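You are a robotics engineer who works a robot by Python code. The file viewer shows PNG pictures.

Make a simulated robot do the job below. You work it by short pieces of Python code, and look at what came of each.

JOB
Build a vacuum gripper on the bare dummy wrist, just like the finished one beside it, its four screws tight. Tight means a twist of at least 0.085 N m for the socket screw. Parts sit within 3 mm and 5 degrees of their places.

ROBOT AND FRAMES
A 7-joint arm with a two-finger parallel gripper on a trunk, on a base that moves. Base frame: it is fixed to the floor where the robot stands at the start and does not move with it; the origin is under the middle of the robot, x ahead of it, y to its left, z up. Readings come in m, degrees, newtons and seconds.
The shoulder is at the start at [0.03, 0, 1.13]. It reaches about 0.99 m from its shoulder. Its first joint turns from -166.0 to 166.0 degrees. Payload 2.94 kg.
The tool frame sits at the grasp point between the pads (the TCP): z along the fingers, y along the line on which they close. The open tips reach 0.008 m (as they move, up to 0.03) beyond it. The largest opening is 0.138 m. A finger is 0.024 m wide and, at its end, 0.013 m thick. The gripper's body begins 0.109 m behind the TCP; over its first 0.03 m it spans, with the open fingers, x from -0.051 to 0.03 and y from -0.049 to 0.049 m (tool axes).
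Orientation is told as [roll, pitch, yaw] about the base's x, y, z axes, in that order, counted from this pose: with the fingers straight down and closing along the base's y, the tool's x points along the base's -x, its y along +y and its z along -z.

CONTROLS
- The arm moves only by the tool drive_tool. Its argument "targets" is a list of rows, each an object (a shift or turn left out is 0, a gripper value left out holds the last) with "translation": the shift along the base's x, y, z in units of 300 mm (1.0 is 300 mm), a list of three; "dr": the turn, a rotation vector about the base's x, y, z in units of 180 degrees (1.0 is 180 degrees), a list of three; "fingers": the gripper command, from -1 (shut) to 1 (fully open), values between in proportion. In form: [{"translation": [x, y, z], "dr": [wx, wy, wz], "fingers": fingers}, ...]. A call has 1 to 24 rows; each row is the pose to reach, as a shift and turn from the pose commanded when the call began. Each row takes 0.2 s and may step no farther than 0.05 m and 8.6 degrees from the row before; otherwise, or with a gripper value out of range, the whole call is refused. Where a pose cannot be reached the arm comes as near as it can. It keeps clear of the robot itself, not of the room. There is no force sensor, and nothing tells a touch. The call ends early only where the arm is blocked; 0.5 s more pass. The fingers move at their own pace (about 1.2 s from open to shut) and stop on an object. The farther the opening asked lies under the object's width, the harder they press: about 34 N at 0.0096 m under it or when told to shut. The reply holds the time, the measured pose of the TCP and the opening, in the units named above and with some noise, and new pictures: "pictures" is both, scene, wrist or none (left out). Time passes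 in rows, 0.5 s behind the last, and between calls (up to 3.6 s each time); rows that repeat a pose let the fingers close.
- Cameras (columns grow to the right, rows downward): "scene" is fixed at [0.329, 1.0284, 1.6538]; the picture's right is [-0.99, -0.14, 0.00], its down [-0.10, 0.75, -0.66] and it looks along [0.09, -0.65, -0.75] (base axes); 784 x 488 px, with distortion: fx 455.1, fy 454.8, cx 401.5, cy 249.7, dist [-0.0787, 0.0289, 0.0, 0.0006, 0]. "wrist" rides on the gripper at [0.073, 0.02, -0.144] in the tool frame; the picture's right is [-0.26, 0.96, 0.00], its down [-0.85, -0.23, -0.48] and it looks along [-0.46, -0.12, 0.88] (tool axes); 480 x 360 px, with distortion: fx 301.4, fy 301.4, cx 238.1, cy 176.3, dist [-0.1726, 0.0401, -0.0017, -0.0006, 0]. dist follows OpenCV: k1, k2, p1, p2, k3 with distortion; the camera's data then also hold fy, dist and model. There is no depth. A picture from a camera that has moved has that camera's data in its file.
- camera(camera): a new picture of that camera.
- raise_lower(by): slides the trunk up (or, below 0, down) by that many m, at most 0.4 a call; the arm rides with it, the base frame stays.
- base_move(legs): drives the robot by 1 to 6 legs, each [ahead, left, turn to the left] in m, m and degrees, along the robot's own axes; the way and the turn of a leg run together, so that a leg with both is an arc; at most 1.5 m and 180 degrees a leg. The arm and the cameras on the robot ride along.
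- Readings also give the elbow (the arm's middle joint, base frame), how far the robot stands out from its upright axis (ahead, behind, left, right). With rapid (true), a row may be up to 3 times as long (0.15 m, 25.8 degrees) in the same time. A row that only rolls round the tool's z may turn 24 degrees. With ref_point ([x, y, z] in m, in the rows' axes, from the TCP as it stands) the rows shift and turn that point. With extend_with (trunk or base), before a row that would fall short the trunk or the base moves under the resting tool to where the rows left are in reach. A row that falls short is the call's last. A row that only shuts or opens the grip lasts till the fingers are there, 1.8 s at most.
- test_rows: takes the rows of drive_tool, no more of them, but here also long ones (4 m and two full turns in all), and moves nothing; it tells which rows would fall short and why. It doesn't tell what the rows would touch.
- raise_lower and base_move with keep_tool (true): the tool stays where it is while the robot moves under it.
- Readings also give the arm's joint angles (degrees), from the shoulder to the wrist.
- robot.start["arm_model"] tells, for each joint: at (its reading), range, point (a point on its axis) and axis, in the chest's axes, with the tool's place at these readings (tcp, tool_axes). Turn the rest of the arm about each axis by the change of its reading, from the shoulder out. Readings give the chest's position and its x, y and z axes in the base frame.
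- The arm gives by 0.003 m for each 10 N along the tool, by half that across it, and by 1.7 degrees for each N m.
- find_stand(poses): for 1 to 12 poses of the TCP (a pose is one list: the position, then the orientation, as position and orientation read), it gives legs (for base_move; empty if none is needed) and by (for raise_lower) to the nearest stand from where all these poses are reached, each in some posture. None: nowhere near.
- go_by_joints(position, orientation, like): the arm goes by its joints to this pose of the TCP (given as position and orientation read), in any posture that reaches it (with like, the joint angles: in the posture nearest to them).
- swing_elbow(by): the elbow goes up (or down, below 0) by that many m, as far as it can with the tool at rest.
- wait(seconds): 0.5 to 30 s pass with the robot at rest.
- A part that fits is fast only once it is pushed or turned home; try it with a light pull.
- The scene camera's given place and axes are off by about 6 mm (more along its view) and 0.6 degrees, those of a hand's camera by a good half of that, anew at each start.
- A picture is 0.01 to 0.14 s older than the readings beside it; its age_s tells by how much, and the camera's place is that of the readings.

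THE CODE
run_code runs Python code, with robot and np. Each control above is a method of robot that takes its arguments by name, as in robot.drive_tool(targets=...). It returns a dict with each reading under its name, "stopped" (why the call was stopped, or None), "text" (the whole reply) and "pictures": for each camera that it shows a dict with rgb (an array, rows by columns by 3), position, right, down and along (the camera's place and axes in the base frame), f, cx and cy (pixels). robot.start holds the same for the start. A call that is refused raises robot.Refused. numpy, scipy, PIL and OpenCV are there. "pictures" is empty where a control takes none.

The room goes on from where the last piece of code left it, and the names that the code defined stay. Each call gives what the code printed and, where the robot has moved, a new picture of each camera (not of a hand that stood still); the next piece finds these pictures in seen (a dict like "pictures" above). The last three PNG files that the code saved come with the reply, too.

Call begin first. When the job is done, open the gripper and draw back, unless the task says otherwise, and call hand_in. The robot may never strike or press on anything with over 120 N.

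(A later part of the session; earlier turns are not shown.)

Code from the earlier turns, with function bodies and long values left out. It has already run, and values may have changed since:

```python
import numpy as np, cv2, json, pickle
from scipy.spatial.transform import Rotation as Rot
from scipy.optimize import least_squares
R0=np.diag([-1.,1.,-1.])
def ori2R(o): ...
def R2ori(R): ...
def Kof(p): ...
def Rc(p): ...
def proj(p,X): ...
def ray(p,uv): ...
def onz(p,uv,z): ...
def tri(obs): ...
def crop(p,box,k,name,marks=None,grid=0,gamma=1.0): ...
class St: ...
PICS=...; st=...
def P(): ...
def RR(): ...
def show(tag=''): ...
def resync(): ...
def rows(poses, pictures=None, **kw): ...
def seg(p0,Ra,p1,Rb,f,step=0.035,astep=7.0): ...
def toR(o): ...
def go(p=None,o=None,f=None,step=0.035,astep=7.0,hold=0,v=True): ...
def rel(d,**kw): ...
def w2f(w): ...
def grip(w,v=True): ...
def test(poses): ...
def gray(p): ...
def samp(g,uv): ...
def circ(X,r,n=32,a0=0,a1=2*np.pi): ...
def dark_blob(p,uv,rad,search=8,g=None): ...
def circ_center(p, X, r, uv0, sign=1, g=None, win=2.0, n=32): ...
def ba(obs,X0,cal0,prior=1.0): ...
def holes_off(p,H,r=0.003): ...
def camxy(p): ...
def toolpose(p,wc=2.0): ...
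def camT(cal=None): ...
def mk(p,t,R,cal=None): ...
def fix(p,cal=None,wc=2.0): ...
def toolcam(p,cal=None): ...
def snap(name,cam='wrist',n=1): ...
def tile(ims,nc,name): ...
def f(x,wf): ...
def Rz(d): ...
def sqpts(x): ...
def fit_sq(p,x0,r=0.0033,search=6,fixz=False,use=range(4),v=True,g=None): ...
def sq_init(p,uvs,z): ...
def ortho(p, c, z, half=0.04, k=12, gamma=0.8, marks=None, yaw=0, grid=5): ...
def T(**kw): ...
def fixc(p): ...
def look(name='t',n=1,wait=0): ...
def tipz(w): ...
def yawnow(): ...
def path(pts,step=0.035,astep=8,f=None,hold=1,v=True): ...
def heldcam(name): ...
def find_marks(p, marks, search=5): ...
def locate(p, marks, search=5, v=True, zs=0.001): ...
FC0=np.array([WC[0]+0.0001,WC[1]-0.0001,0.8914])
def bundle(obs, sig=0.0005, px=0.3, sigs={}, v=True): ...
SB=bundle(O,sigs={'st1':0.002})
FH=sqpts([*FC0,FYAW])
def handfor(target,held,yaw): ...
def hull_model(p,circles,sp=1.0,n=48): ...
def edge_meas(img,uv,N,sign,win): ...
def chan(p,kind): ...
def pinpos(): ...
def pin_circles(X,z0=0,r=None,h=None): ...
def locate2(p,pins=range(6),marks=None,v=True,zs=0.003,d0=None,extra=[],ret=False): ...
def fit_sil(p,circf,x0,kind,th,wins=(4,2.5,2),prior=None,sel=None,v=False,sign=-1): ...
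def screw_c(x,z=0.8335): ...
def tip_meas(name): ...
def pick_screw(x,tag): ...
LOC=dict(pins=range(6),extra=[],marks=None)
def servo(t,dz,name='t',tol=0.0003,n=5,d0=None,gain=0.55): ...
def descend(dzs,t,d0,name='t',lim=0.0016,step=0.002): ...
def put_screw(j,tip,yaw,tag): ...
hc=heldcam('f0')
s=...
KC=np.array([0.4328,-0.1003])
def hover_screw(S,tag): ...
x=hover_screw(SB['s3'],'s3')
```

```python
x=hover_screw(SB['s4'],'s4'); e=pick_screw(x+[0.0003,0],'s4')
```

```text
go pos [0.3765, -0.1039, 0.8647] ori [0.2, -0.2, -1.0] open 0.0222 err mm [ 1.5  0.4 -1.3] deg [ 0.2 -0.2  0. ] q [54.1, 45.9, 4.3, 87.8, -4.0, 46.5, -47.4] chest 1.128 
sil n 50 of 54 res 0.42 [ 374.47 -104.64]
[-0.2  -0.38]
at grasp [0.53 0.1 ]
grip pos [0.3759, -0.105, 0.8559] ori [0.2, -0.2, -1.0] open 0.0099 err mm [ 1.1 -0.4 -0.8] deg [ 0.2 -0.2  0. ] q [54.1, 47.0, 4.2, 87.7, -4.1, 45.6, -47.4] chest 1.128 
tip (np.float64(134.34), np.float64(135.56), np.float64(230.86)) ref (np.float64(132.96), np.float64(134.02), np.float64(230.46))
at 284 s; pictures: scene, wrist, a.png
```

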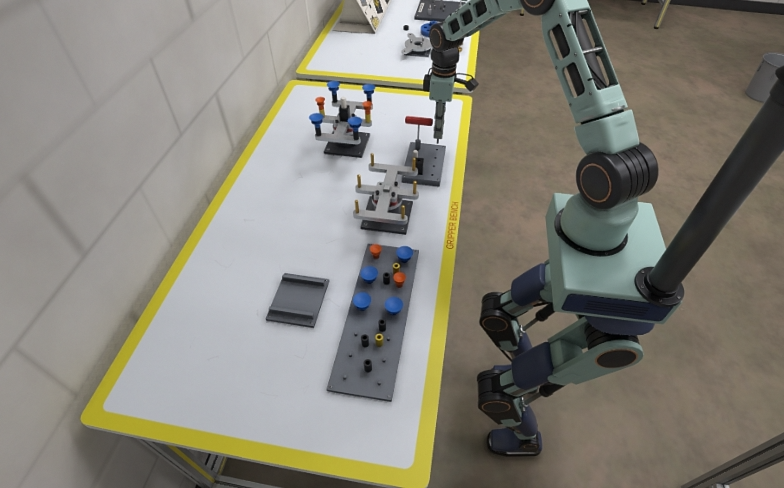

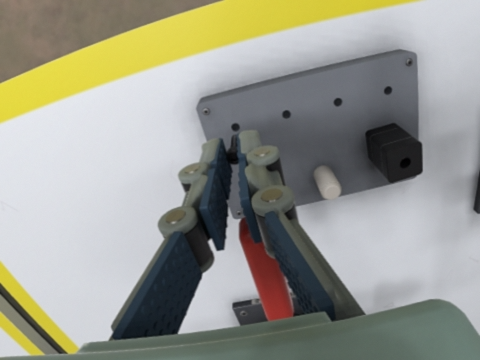

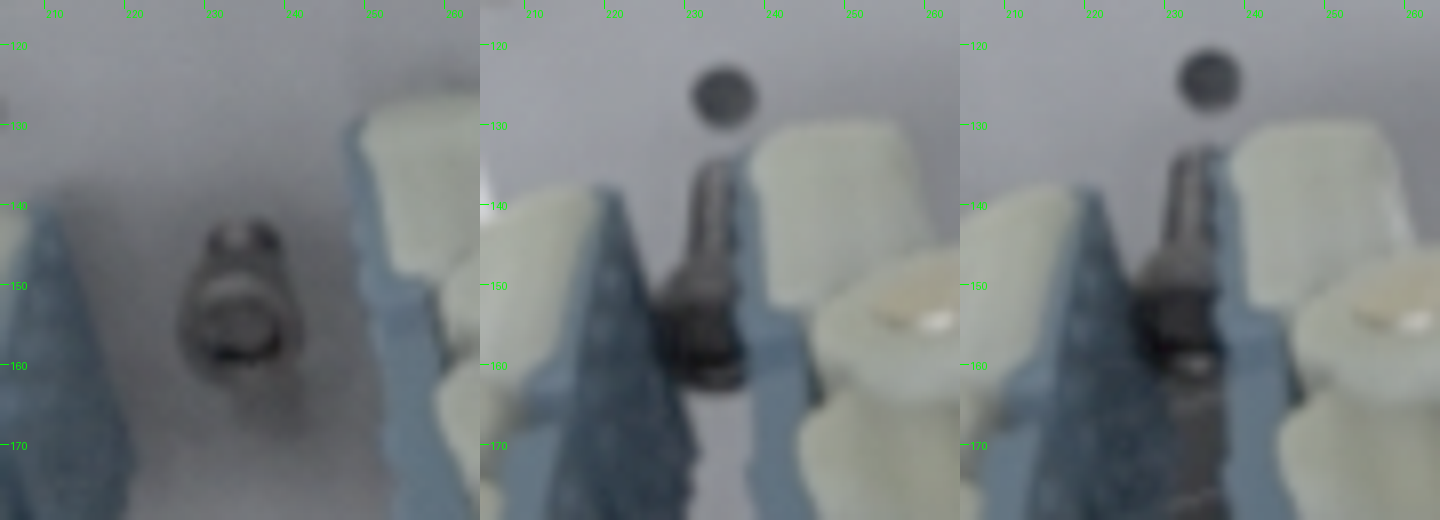

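```python
ok,t,d=put_screw(3,[0.0,0.0,-0.054],-46,'s4')
```

```text
loc2 bolts 2 sil 5 d mm [-0.24  1.05 -1.59] deg [ 0.15 -0.07  0.01] medres 0.25
 servo err mm [ 0.65 -0.89  0.47]
 servo err mm [ 0.3  -0.15  0.49]
 servo err mm [-0.56 -0.13  0.46]
 servo err mm [ 0.3 -0.2  0.6]
 servo err mm [-0.45 -0.27 -0.24]
 dz 0.0 true 0.3 lag cam 0.3 read 1.5 xy [-0.22  0.38] [0.3, 0.1, -45.9] 0.0099
 dz -2.0 true -2.0 lag cam 0.0 read 0.1 xy [-0.18  0.17] [0.3, 0.1, -45.9] 0.0099
 dz -4.0 true -4.4 lag cam -0.4 read 0.7 xy [-0.13  0.15] [0.3, 0.1, -45.9] 0.0099
 dz -8.0 true -8.3 lag cam -0.3 read 0.6 xy [-0.17  0.1 ] [0.3, 0.1, -45.9] 0.0099
 dz -11.0 true -10.8 lag cam 0.2 read -0.6 xy [-0.14  0.06] [0.3, 0.1, -45.9] 0.0099
 dz -14.0 true -14.2 lag cam -0.2 read 1.3 xy [-0.1 -0. ] [0.3, 0.1, -45.9] 0.0099
 dz -18.0 true -18.1 lag cam -0.1 read 0.8 xy [-0.3  0.3] [0.3, 0.1, -45.9] 0.0099
 dz -21.0 true -21.3 lag cam -0.3 read 0.2 xy [-0.3   0.33] [0.3, 0.1, -45.9] 0.0099
 dz -23.0 true -22.7 lag cam 0.3 read -0.1 xy [-0.2   0.15] [0.2, 0.0, -45.9] 0.0099
 dz -24.5 true -22.7 lag cam 1.8 read 1.4 xy [-0.23  0.16] [0.3, 0.0, -45.9] 0.0099
hit True depth -0.022738263163561867 ok True
at 300 s; pictures: scene, wrist, a.png, b.png
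```

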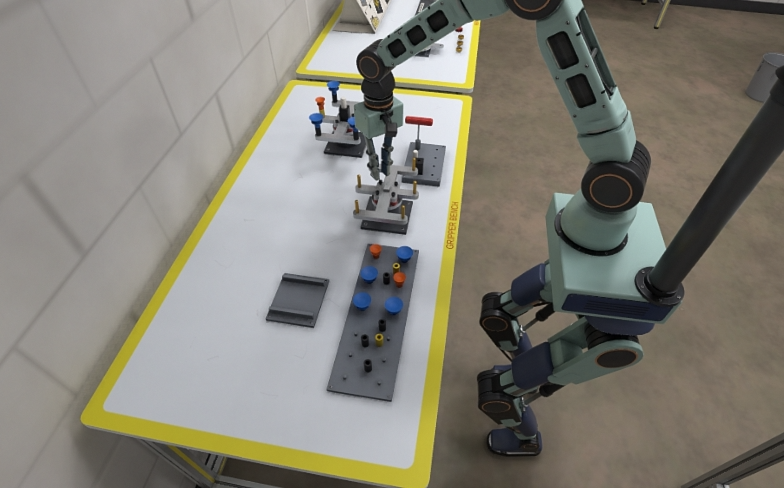

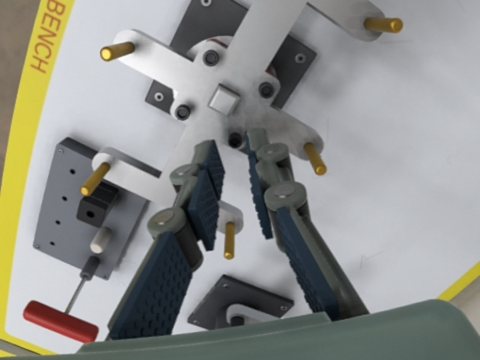

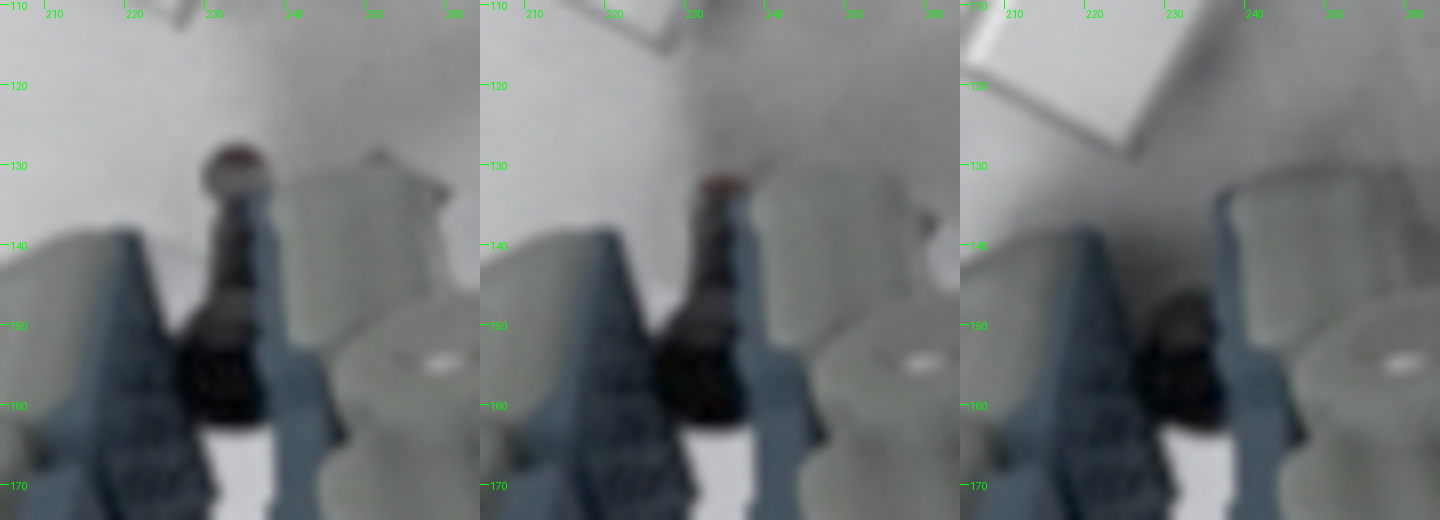

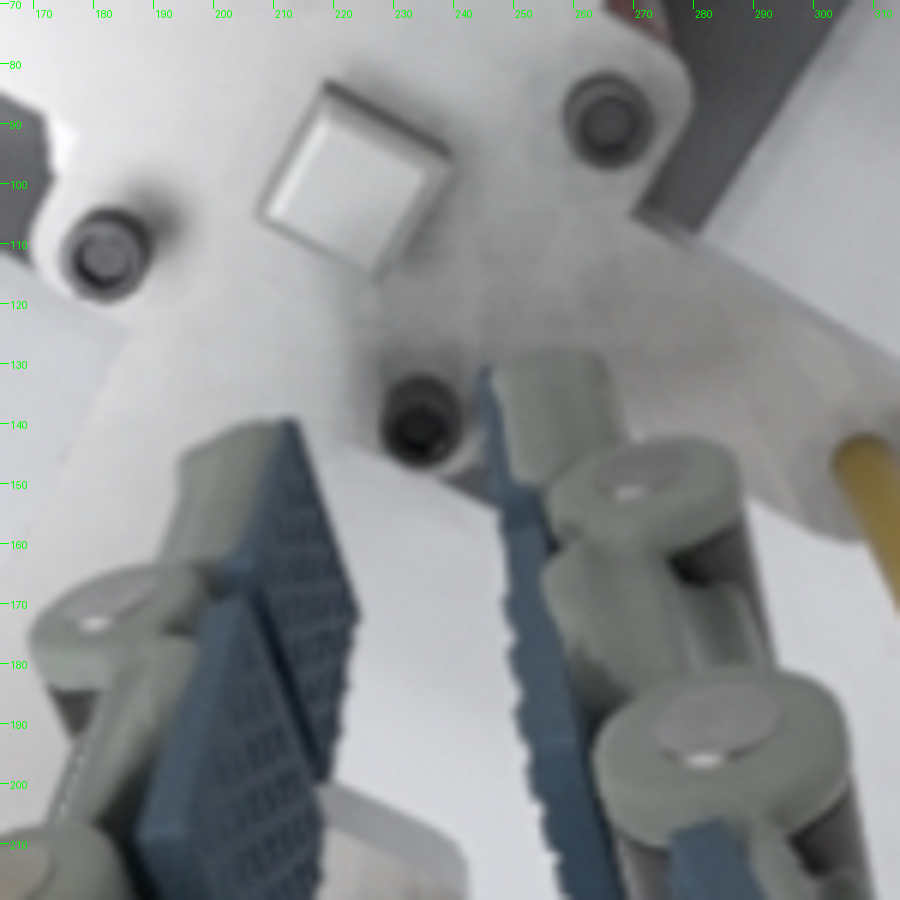

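```python
go([0.49,0.17,0.98],-1,f=1,v=False)
go([0.505,0.165,0.945],-1,hold=1); p=look('sh0',n=3); y0,q0=locate2(p,ret=True)
go([0.50,0.175,0.96],[0,-20,-1],v=False)
go([0.475,0.175,0.945],[0,-32,-1],hold=1); p=look('sh1',n=3); y1,q1=locate2(p,ret=True)
def head_c(X,top): return [(np.array([X[0],X[1],top-0.0004]),0.0047),(np.array([X[0],X[1],top-0.006]),0.0047)]
def heads(q,v=True):
    out=[]
    for X in FH:
        x=fit_sil(q,lambda x:head_c(X+[x[0],x[1],0],x[2]),np.array([0,0,0.899]),'dark',6,prior=np.array([0.0002,0.0002,0.01]),sel=lambda uv,N,Xs:Xs[:,2]>Xs[:,2].max()-0.0005)
        out.append(x[2]-FC0[2])
    if v: print('head tops above frame mm',(np.array(out)*1000).round(2))
    return out
heads(q0); heads(q1)
crop(q1,(180,70,310,170),9,'a.png',gamma=0.7,marks=np.vstack([proj(q1,circ(X+[0,0,0.0085],0.0047,12)) for X in FH]))
ortho(q0,FC0,0.900,0.03,18,gamma=0.6,yaw=0).save('b.png')
```

```text
go pos [0.5059, 0.1655, 0.944] ori [0.3, 0.0, -1.1] open 0.1381 err mm [ 0.9  0.5 -1. ] deg [ 0.3 -0.  -0.1] q [27.6, 32.5, 11.3, 98.2, -7.6, 50.2, -12.0] chest 1.1285 
loc2 bolts 3 sil 3 d mm [ 0.66  0.41 -0.91] deg [ 0.09 -0.03 -0.11] medres 0.17
go pos [0.475, 0.1752, 0.9453] ori [0.2, -31.9, -1.2] open 0.1381 err mm [0.  0.2 0.3] deg [ 0.2  0.1 -0.1] q [62.8, 21.8, 40.3, 133.0, 11.5, 1.1, -38.6] chest 1.1285 
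loc2 bolts 1 sil 5 d mm [-0.61  0.57 -0.43] deg [ 0.12 -0.08  0.03] medres 0.20
head tops above frame mm [10.31 15.01 10.14  9.8 ]
head tops above frame mm [ 9.9   9.91 10.11  9.96]
at 305 s; pictures: scene, wrist, a.png, b.png
```

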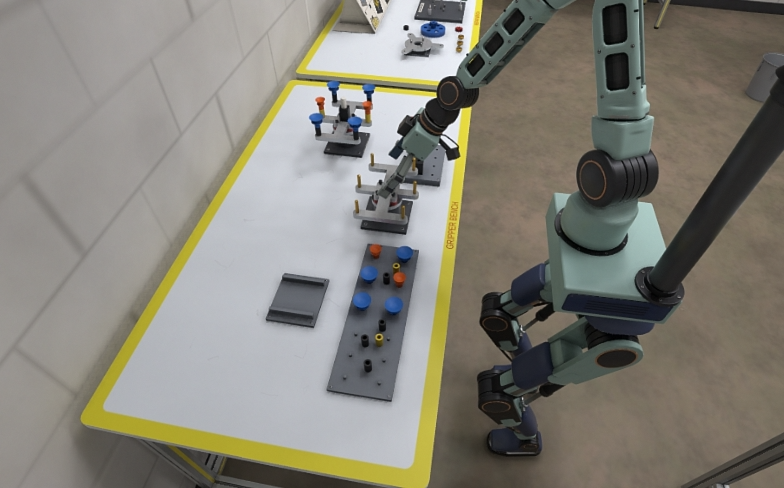

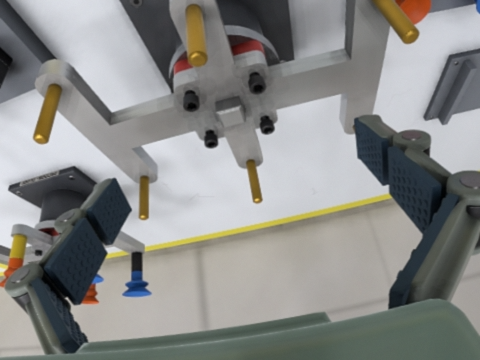

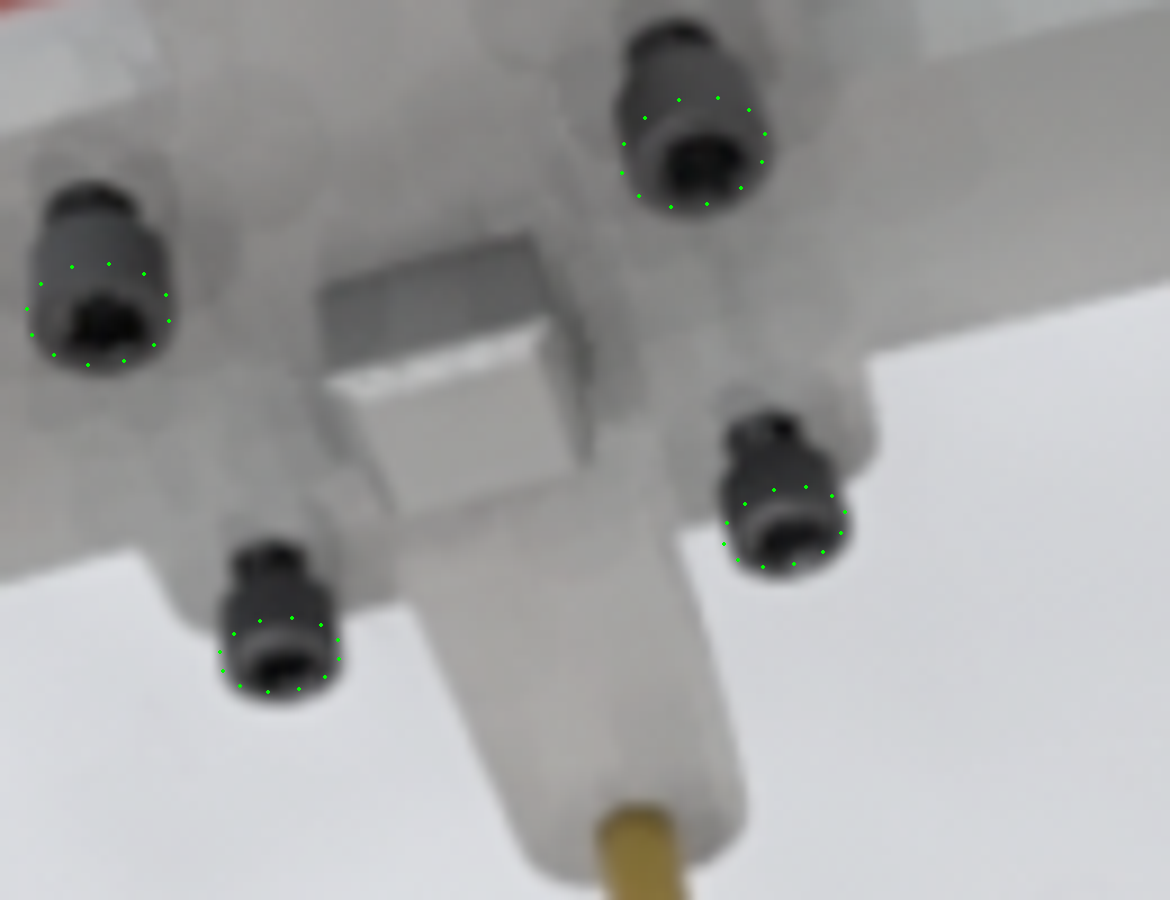

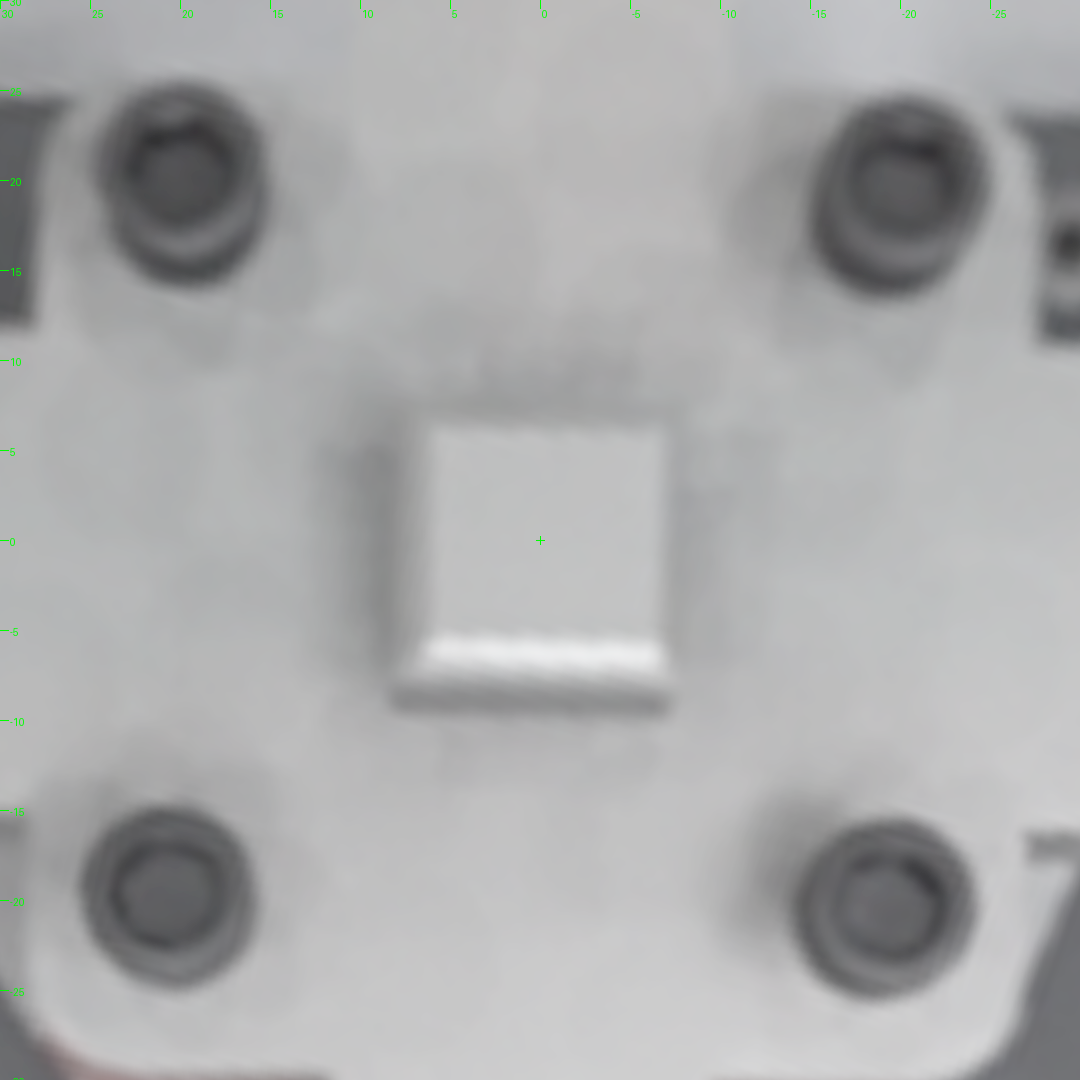

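```python
go([0.48,0.17,0.99],[0,0,-1],v=False)
path([([KC[0],KC[1],1.0],-1)],f=w2f(0.05),v=False)
go([KC[0],KC[1],0.975],-1,step=0.01,hold=1); p=look('k0',n=2)
tile([ortho(p,KC,0.925,0.05,8,grid=10)],1,'a.png')
crop(p,(170,60,300,220),6,'b.png',grid=10)
```

```text
go pos [0.4327, -0.1001, 0.976] ori [0.3, 0.3, -0.9] open 0.0496 err mm [-0.1  0.2  1. ] deg [0.3 0.3 0.1] q [49.9, 42.2, 5.6, 74.5, -4.2, 63.9, -43.1] chest 1.1285
at 309 s; pictures: scene, wrist, a.png, b.png
```

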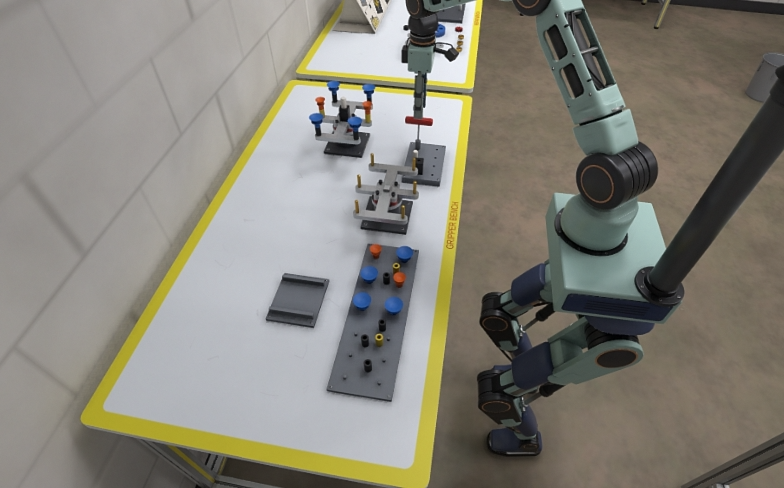

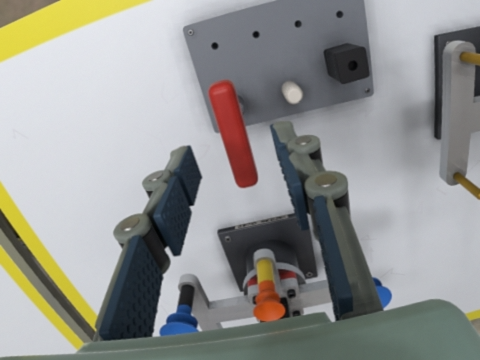

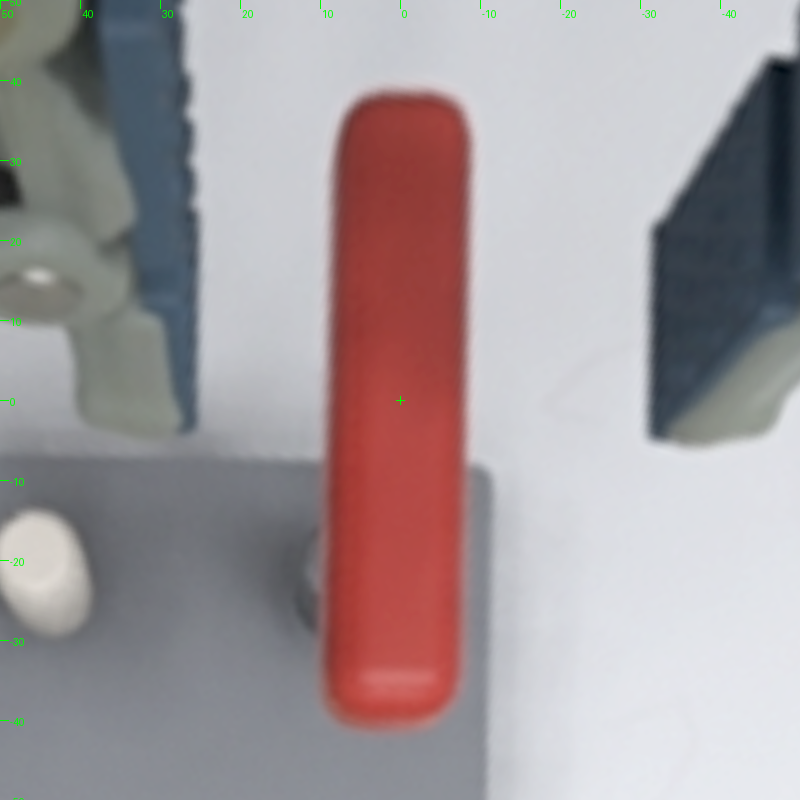

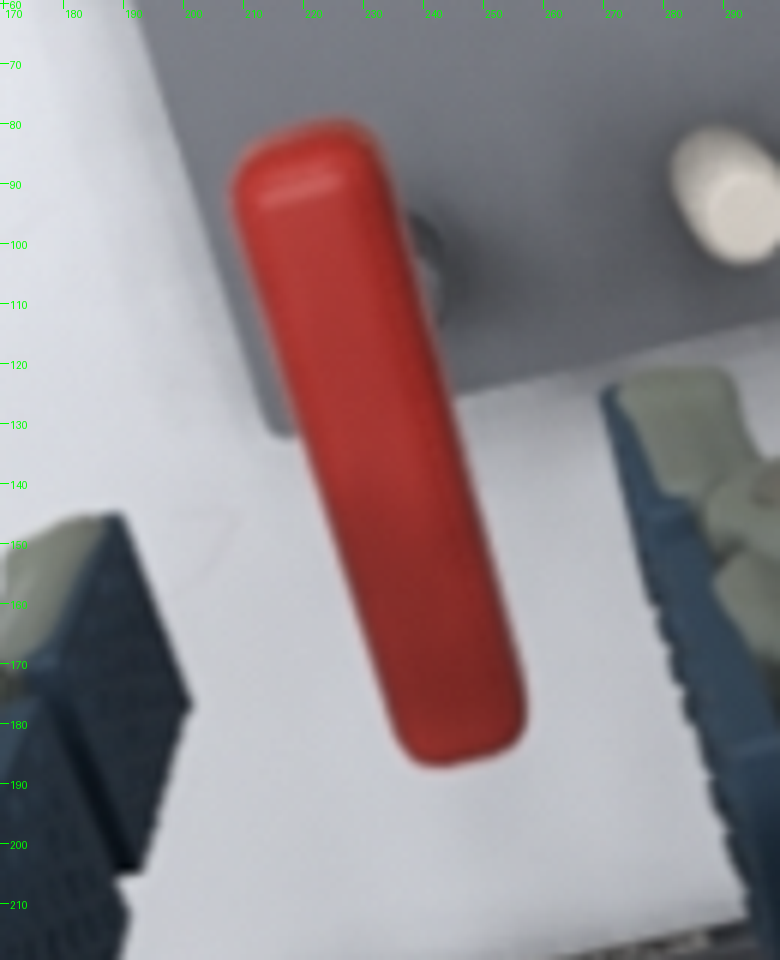

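```python
grip(0.030,v=False)
go([KC[0],KC[1]+0.0002,0.930],-1.1,step=0.008,hold=1); p=look('k1',n=2)
grip(0.0); p=look('k2',n=2)
rel([0,0,0.02],step=0.003,hold=1); look('k3')
rel([0,0,0.045],step=0.005,hold=1); p=look('k4',n=3); snap('ks0','scene',n=3)
tile([crop(PICS[n],(190,70,280,160),6,None,grid=10,gamma=0.8) for n in ['k1','k2','k4']],3,'a.png')
crop(PICS['ks0'],(390,60,450,160),10,'b.png',grid=10)
```

```text
go pos [0.4319, -0.1006, 0.9291] ori [0.4, -0.3, -0.8] open 0.0297 err mm [-0.9 -0.5 -0.9] deg [ 0.4 -0.3  0.3] q [50.0, 45.3, 5.4, 76.9, -4.1, 58.1, -43.2] chest 1.1285 
grip pos [0.432, -0.1006, 0.929] ori [-0.1, -0.3, -1.4] open 0.018 err mm [-0.8 -0.5 -1. ] deg [-0.1 -0.3 -0.3] q [49.8, 44.9, 5.2, 77.5, -4.2, 57.4, -42.5] chest 1.1285 
go pos [0.4342, -0.0991, 0.949] ori [-0.1, -0.3, -1.4] open 0.018 err mm [ 1.4  1.  -1. ] deg [-0.1 -0.3 -0.3] q [49.8, 43.5, 5.2, 76.7, -4.0, 59.7, -42.6] chest 1.1285 
go pos [0.4344, -0.0997, 0.9951] ori [-0.1, -0.3, -1.4] open 0.018 err mm [1.6 0.4 0.1] deg [-0.1 -0.3 -0.3] q [49.8, 40.6, 5.3, 74.0, -3.7, 65.3, -42.9] chest 1.1285
at 316 s; pictures: scene, wrist, a.png, b.png
```

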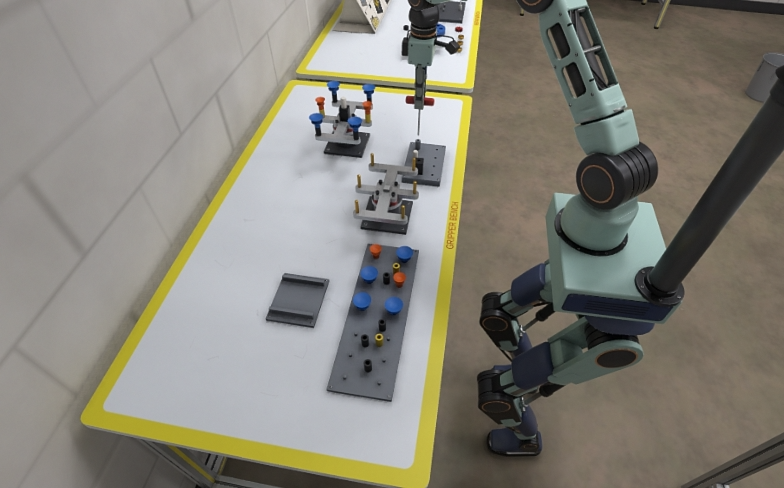

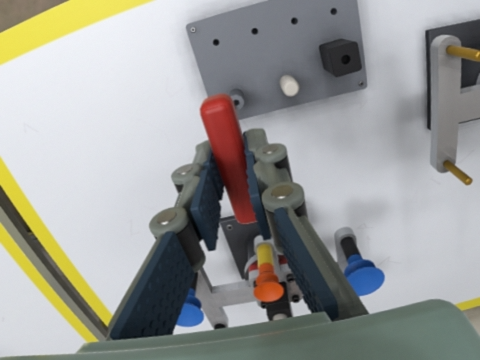

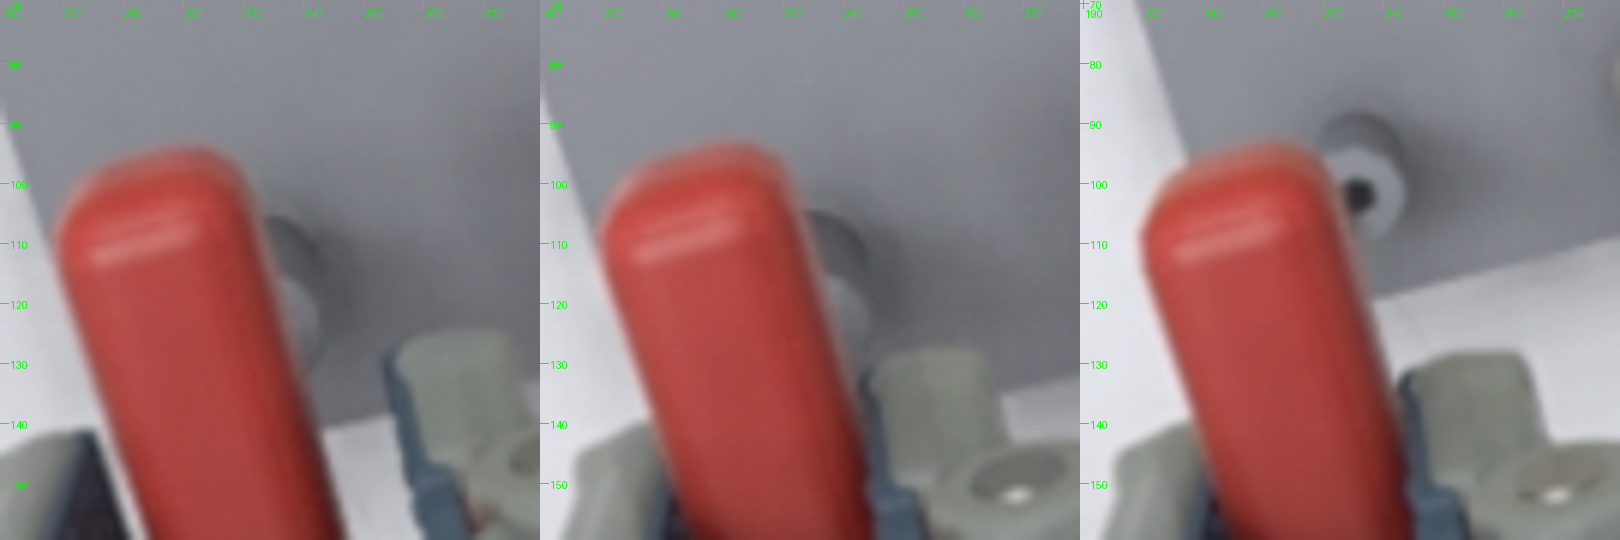

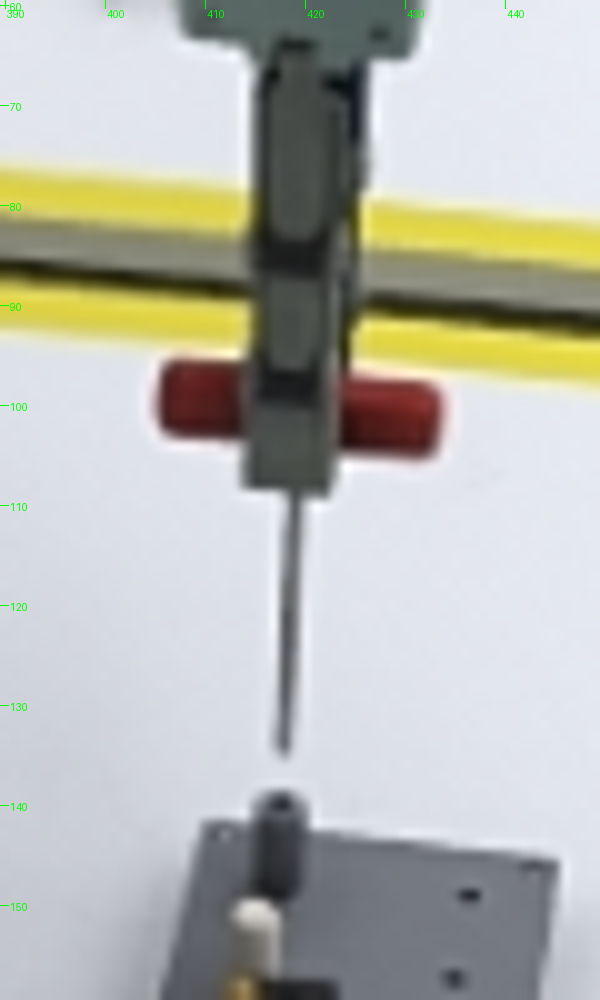

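```python
SM={'h1':([0.377,0.0154,0.8195],0.0031),'h2':([0.3762,-0.0243,0.8195],0.0031),'h3':([0.3754,-0.0642,0.8195],0.0031),'h4':([0.3747,-0.1043,0.8195],0.0031),'ej':(SB['ej'],0.004),'tube':(SB['tube'],0.0031)}
O={k:{} for k in SM}
for n in ['k0','k1','k2','k3','k4','s4b','s3b','s4h3','st2','st3']:
    q=fix(n); g=gray(q)
    for k,(X,r) in SM.items():
        if k=='tube' and n not in('k4',): continue
        if k[0]=='h' and n in('st2','st3'): continue
        if k=='h4' and n=='s3b': continue
        o=find_marks(q,[(np.array(X),r)],4)
        if o: O[k][n]=o[0][1]
print({k:list(v) for k,v in O.items()})
tubeuv=O['tube']['k4']; O.pop('tube')
SB2=bundle(O,px=0.12)
MS=[(SB2[k],SM[k][1]) for k in SB2]
def locm(p,marks,v=True):
    Ob=find_marks(p,marks,4); cam=lambda y: mk(p,p['t']+y[:3],Rot.from_rotvec(y[3:]).as_matrix()@p['Rt'])
    s=least_squares(lambda y:np.concatenate([(proj(cam(y),X)[0]-uv)/0.1 for X,uv in Ob]+[y[:3]/0.0015,y[3:]/0.003]),np.zeros(6),x_scale=0.001,loss='soft_l1',f_scale=2)
    if v: print('locm',len(Ob),(s.x[:3]*1000).round(2),np.degrees(s.x[3:]).round(2),'res %.2f'%(np.std(s.fun[:-6])*0.1))
    return s.x,cam(s.x)
_,q4=locm(fixc('k4'),MS); TUBE=onz(q4,tubeuv,0.8495)[0]; print('tube',TUBE)
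def inhand(q,X): return ((np.array(X)-q['t'])@q['Rt'])@R0
for n in ['k1','k2','k3']:
    _,q=locm(fixc(n),MS); print(n,[(inhand(q,[TUBE[0],TUBE[1],z])*1000).round(2) for z in (0.82,0.8495,0.925)])
ks=PICS['ks0']; o=np.array([417.5,139.6])-proj(ks,TUBE)[0]; print(o)
for z in [0.86,0.865,0.87,0.875,0.88,0.99,0.972]: print(z,proj(ks,[TUBE[0],TUBE[1],z])[0]+o)
```

```text
{'h1': ['k0', 'k1', 'k2', 'k4', 's4b', 's3b', 's4h3'], 'h2': ['k0', 'k1', 'k2', 'k3', 'k4', 's4b', 's3b', 's4h3'], 'h3': ['k0', 'k1', 'k2', 'k3', 'k4', 's4b', 's3b', 's4h3'], 'h4': ['k0', 'k1', 'k2', 'k3', 'k4', 's4b', 's4h3'], 'ej': ['k0', 'k1', 'k2', 'k3', 'k4', 's4b', 's3b', 's4h3', 'st2', 'st3'], 'tube': ['k4']}
h1 [0.377  0.0154 0.819 ]
h2 [ 0.3763 -0.0246  0.819 ]
h3 [ 0.3755 -0.0646  0.8191]
h4 [ 0.3748 -0.1046  0.8191]
ej [0.418  0.0075 0.8591]
k0 [-0.7  0.5  0. ] [0.03 0.08 0.06]
k1 [0.4 0.6 0.1] [ 0.06 -0.02  0.09]
k2 [0.6 0.2 0.2] [-0.02 -0.04 -0.09]
k3 [-0.2 -0.1 -0.1] [-0.02  0.03 -0.05]
k4 [ 0.1 -0.2  0.2] [-0.05  0.01 -0.06]
s3b [ 0.2 -0.1 -0.2] [ 0.02 -0.   -0.06]
s4b [-0.2 -0.4 -0.1] [0.01 0.04 0.02]
s4h3 [-0.   0.2 -0.3] [ 0.09 -0.08  0.03]
st2 [ 0.2 -0.3  0.1] [-0.03 -0.03 -0.01]
st3 [-0.4 -0.1  0. ] [-0.01  0.02 -0.01]
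res 0.04138054762348706 0.10758601128577538
locm 5 [0.45 0.   0.11] [-0.08 -0.01 -0.12] res 0.05
tube [ 0.4325 -0.1001  0.8495]
locm 5 [ 0.05  0.54 -0.28] [0.07 0.03 0.14] res 0.02
k1 [array([  -0.43,   -0.95, -109.72]), array([ -0.41,  -0.84, -80.22]), array([-0.35, -0.56, -4.72])]
locm 5 [ 0.2   0.18 -0.39] [-0.12 -0.03 -0.14] res 0.03
k2 [array([  -0.78,    0.11, -109.61]), array([ -0.7 ,   0.03, -80.11]), array([-0.51, -0.17, -4.61])]
locm 5 [ 0.16  0.27 -0.59] [-0.09 -0.06 -0.15] res 0.03
k3 [array([  -0.86,    0.01, -129.41]), array([ -0.77,  -0.05, -99.91]), array([ -0.54,  -0.22, -24.41])]
[-1.3326 -2.2066]
0.86 [417.5985 136.6602]
0.865 [417.6458 135.2489]
0.87 [417.6934 133.8301]
0.875 [417.7411 132.4038]
0.88 [417.7891 130.9699]
0.99 [418.9095  97.3939]
0.972 [418.7173 103.1669]
at 316 s; pictures: none, as the robot has not moved
```

```python
KT=np.array([-0.00085,0,-0.130])
t=handfor(FC0+[0,-0.020,0],KT,-1)
path([([KC[0],KC[1],1.08],-1),([t[0],t[1],1.08],-1)],v=False,step=0.03)
go(t+[0,0,0.02],step=0.012,hold=1,v=False)
y=locate2(look('k5'),**LOC)
d=servo(t,0.005,'k6',d0=y,tol=0.001)
hit,tr=descend([0.003,0.002,0.001,0,-0.001,-0.002,-0.003,-0.004],t,d,'k7',lim=0.0012)
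print(hit,tr[2]-FC0[2]); rel([0,0,0.02],step=0.005)
```

```text
loc2 bolts 3 sil 4 d mm [ 0.08  0.45 -0.49] deg [0.03 0.07 0.05] medres 0.32
 servo err mm [-0.21  0.3  -0.56]
 dz 3.0 true 3.6 lag cam 0.6 read 1.3 xy [-0.22  0.29] [0.2, 0.2, -0.9] 0.018
 dz 2.0 true 2.3 lag cam 0.3 read -0.2 xy [-0.32  0.24] [0.2, 0.3, -0.9] 0.018
 dz 1.0 true 2.3 lag cam 1.3 read 0.8 xy [-0.31  0.2 ] [0.2, 0.2, -0.9] 0.018
True 0.13226771043644803
go pos [0.481, 0.1577, 1.0429] ori [0.2, 0.3, -0.9] open 0.018 err mm [-0.1 -0.5 -0.6] deg [0.2 0.3 0.1] q [29.7, 22.0, 11.4, 96.8, -4.7, 61.9, -16.0] chest 1.1302
at 324 s; pictures: scene, wrist
```

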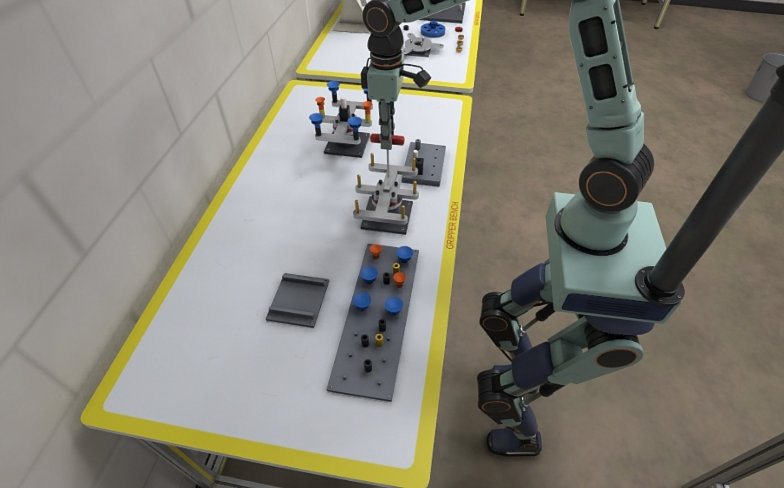

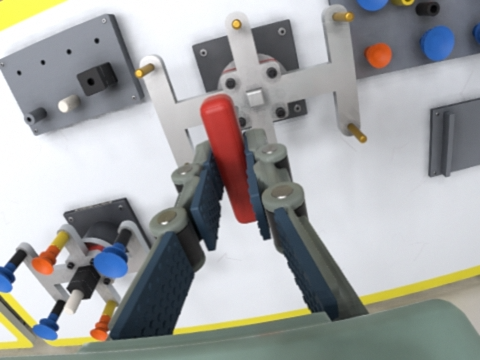

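```python
KT=np.array([-0.00085,0,-0.1323])
src12=r'''
class K: pass
kk=K(); kk.yaw=yawnow()
def tipcmd(): return st.C+Rz(kk.yaw)@KT
def kmove(tip=None,yaw=None,astep=8,step=0.004,hold=0):
    t0=tipcmd(); t1=t0 if tip is None else np.array(tip,float); y0=kk.yaw; y1=y0 if yaw is None else yaw
    n=int(max(1,np.ceil(abs(y1-y0)/astep-1e-6),np.ceil(np.linalg.norm(t1-t0)/step-1e-6)))
    L=[(t0+(t1-t0)*k/n-Rz(y0+(y1-y0)*k/n)@KT,ori2R([0,0,y0+(y1-y0)*k/n]),st.f) for k in range(1,n+1)]; L+=[L[-1]]*hold
    for i in range(0,len(L),20): rows(L[i:i+20])
    kk.yaw=y1
def handle_angle(name):
    p=PICS[name]; img=chan(p,'red'); hc=heldcam(name); out=[]
    for sgn,z in((-1,-0.009),(1,-0.019)):
        X=np.array([[x,sgn*0.009,z] for x in np.arange(-0.031,-0.016,0.0005)]); uv=proj(hc,X)
        N=proj(hc,X+[0,sgn*0.001,0])-uv; N/=np.linalg.norm(N,axis=1,keepdims=True)
        m,s=edge_meas(img,uv,N,-1,4); out.append(np.median(onz(hc,m,z)[:,1]-sgn*0.009))
    return -np.degrees(np.mean(out)/0.0235)
def kstate(X,name='t',v=True):
    p=look(name); y,q=locate2(p,v=False,ret=True,d0=getattr(kk,'d',None),zs=0.005,**LOC); kk.d=y[:3]
    tip=q['t']+q['Rt']@R0@KT; yawlag=(R2ori(q['Rt'])[2]-kk.yaw+180)%360-180
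    e=tip-X; lag=tip-tipcmd(); ha=handle_angle(name)-getattr(kk,'ha0',0)
    if v: print('yaw %6.1f tip xy %5.2f %5.2f z %5.2f | lag %5.2f %5.2f z %5.2f | yawlag %.2f read %.1f handle %.2f open %.1f q7 %.0f'%(kk.yaw,*(e*1000),*(lag*1000),yawlag,(st.r['orientation'][2]-kk.yaw+180)%360-180,ha,st.r['opening']*1000,st.r['joint angles'][6]))
    return dict(e=e,lag=lag,yawlag=yawlag,ha=ha,open=st.r['opening'])
def kservo(X,z,tol=0.00025,n=6,gain=0.55):
    for i in range(n):
        s=kstate(X); e=s['e']-[0,0,z]
        if np.linalg.norm(e[:2])<tol and abs(e[2])<0.0008 or i==n-1: break
        kmove(tipcmd()-e*(gain if np.linalg.norm(e)<0.0012 else 0.8))
    return s
'''
open('h12.py','w').write(src12); exec(src12)
print([round(handle_angle(n),2) for n in ['k2','k3','k4','k5','k6','k7']]); kk.ha0=handle_angle('k5')
X=FH[0]
kmove(X+[0,0,0.025],140,step=0.01)
kmove(X+[0,0,0.013]); s=kservo(X,0.012)
```

```text
[np.float64(0.77), np.float64(0.72), np.float64(0.86), np.float64(1.28), np.float64(1.38), np.float64(1.28)]
yaw  140.0 tip xy -0.20  0.24 z 12.38 | lag -0.20  0.24 z -0.62 | yawlag -0.27 read -0.3 handle -1.11 open 18.0 q7 -148
yaw  140.0 tip xy -0.16  0.09 z 12.45 | lag -0.27  0.22 z -0.34 | yawlag -0.27 read -0.3 handle -1.06 open 18.0 q7 -148
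at 330 s; pictures: scene, wrist
```

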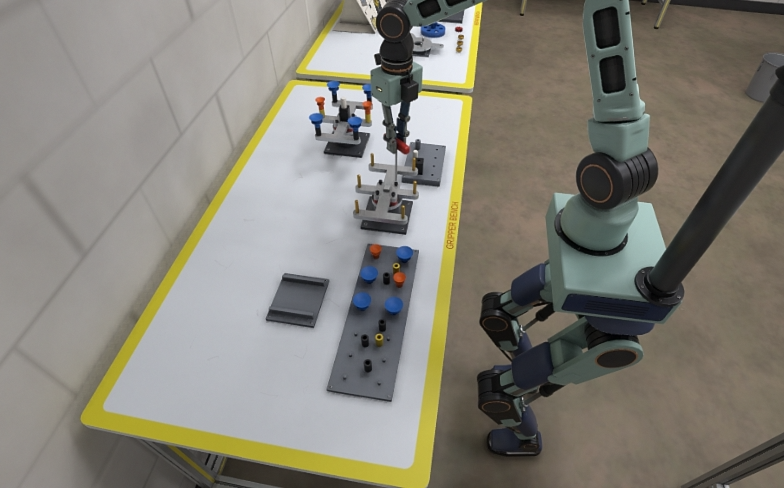

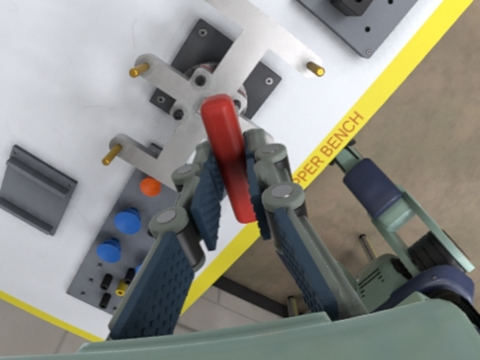

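```python
for i in range(6):
    kmove(tipcmd()-[0,0,0.001]); s=kstate(X)
    if s['lag'][2]>0.0009: break
```

```text
yaw  140.0 tip xy -0.19  0.13 z 11.33 | lag -0.30  0.26 z -0.46 | yawlag -0.28 read -0.3 handle -1.08 open 18.0 q7 -148
yaw  140.0 tip xy -0.27  0.16 z 10.07 | lag -0.38  0.29 z -0.72 | yawlag -0.29 read -0.3 handle -1.09 open 18.0 q7 -148
yaw  140.0 tip xy -0.11 -0.64 z  8.97 | lag -0.22 -0.51 z -0.82 | yawlag -0.29 read -0.3 handle -1.07 open 18.0 q7 -148
yaw  140.0 tip xy -0.18 -0.11 z  8.08 | lag -0.29  0.02 z -0.72 | yawlag -0.27 read -0.3 handle -1.04 open 18.0 q7 -148
yaw  140.0 tip xy -0.20 -0.12 z  7.06 | lag -0.31  0.01 z -0.73 | yawlag -0.30 read -0.3 handle -1.14 open 18.0 q7 -148
yaw  140.0 tip xy -0.16 -0.10 z  6.97 | lag -0.28  0.03 z  0.18 | yawlag -0.28 read -0.3 handle -1.11 open 18.0 q7 -148
at 332 s; pictures: scene, wrist
```

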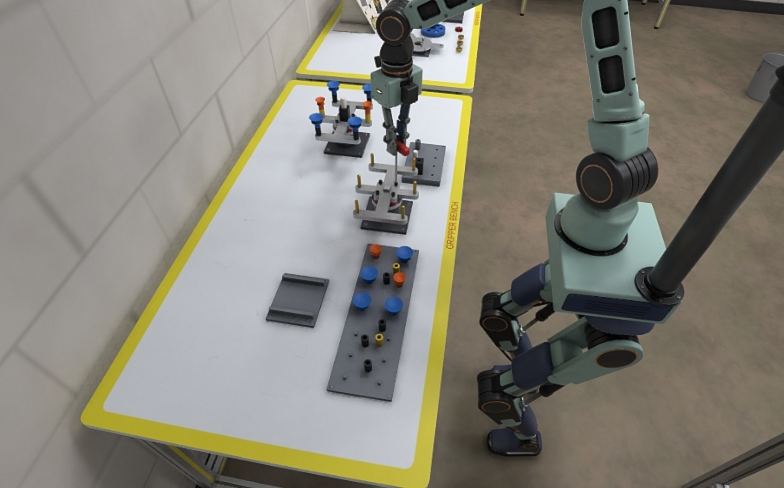

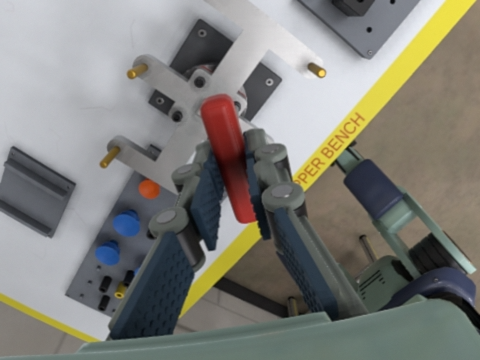

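```python
kmove(tipcmd()-[0,0,0.0008]); s=kstate(X)
for i in range(10):
    kmove(tipcmd()-[0,0,0.00008],kk.yaw-30); s=kstate(X)
    if s['yawlag']>0.6 or s['open']>0.0186 or np.linalg.norm(s['e'][:2])>0.0015: break
```

```text
yaw  140.0 tip xy -0.08 -0.11 z  5.61 | lag -0.20  0.02 z -0.38 | yawlag -0.27 read -0.3 handle -1.06 open 18.0 q7 -147
yaw  110.0 tip xy -0.24 -0.14 z  5.41 | lag -0.36 -0.01 z -0.50 | yawlag -0.17 read -0.2 handle -1.17 open 18.0 q7 -120
yaw   80.0 tip xy  0.30  0.02 z  5.21 | lag  0.19  0.15 z -0.62 | yawlag -0.19 read -0.2 handle -1.08 open 18.0 q7 -92
yaw   50.0 tip xy  0.10  0.48 z  4.90 | lag -0.01  0.61 z -0.85 | yawlag -0.09 read -0.1 handle -0.72 open 18.0 q7 -65
yaw   20.0 tip xy  0.30  0.40 z  4.99 | lag  0.18  0.53 z -0.68 | yawlag -0.23 read -0.3 handle -0.36 open 18.0 q7 -36
yaw  -10.0 tip xy  0.03  0.37 z  4.68 | lag -0.08  0.50 z -0.91 | yawlag -0.08 read -0.1 handle -0.20 open 18.0 q7 -9
yaw  -40.0 tip xy  0.02  0.63 z  4.56 | lag -0.09  0.76 z -0.95 | yawlag 0.12 read 0.0 handle -0.42 open 18.0 q7 19
yaw  -70.0 tip xy  0.07  0.47 z  5.02 | lag -0.05  0.60 z -0.41 | yawlag 0.09 read 0.0 handle -1.18 open 18.0 q7 48
yaw -100.0 tip xy  0.44  0.05 z  4.93 | lag  0.32  0.18 z -0.43 | yawlag -0.01 read 0.0 handle -0.98 open 18.0 q7 76
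yaw -130.0 tip xy  0.55  0.54 z  5.49 | lag  0.44  0.67 z  0.21 | yawlag 0.16 read 0.0 handle -1.25 open 18.0 q7 104
yaw -160.0 tip xy  0.52  0.14 z  4.83 | lag  0.41  0.27 z -0.37 | yawlag -0.12 read -0.3 handle -1.03 open 18.0 q7 133
at 344 s; pictures: scene, wrist
```

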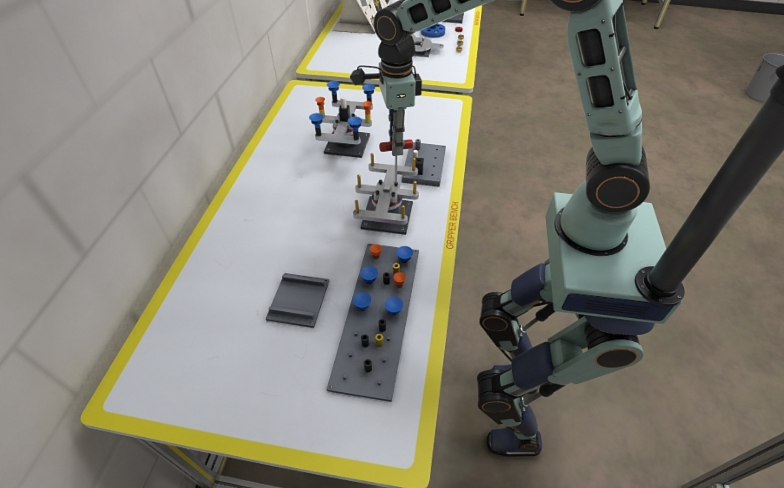

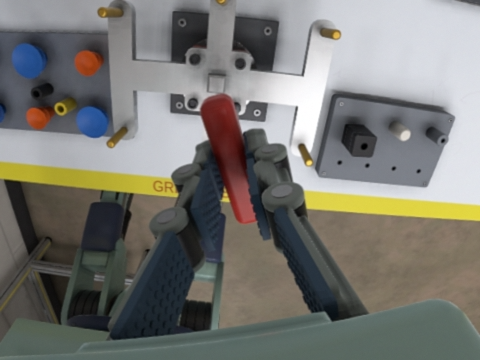

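```python
for i in range(5):
    kmove(tipcmd()-[0,0,0.0008]); s=kstate(X)
    if s['lag'][2]>0.0013: break
snap('ks1','scene',n=2); crop(PICS['ks1'],(360,130,430,210),12,'a.png')
crop(PICS['t'],(170,30,270,130),9,'b.png')
```

```text
yaw -160.0 tip xy  0.46  0.23 z  4.45 | lag  0.35  0.36 z  0.06 | yawlag -0.16 read -0.2 handle -1.14 open 18.0 q7 133
yaw -160.0 tip xy  0.13  0.13 z  3.23 | lag  0.02  0.26 z -0.36 | yawlag -0.07 read -0.1 handle -0.94 open 18.0 q7 133
yaw -160.0 tip xy  0.15  0.11 z  1.96 | lag  0.04  0.24 z -0.83 | yawlag -0.07 read -0.1 handle -1.14 open 18.0 q7 132
yaw -160.0 tip xy  0.14  0.09 z  1.83 | lag  0.03  0.22 z -0.16 | yawlag -0.07 read -0.1 handle -1.07 open 18.0 q7 132
yaw -160.0 tip xy  0.14  0.10 z  1.94 | lag  0.03  0.23 z  0.74 | yawlag -0.07 read -0.1 handle -1.09 open 18.0 q7 132
at 346 s; pictures: scene, wrist, a.png, b.png
```

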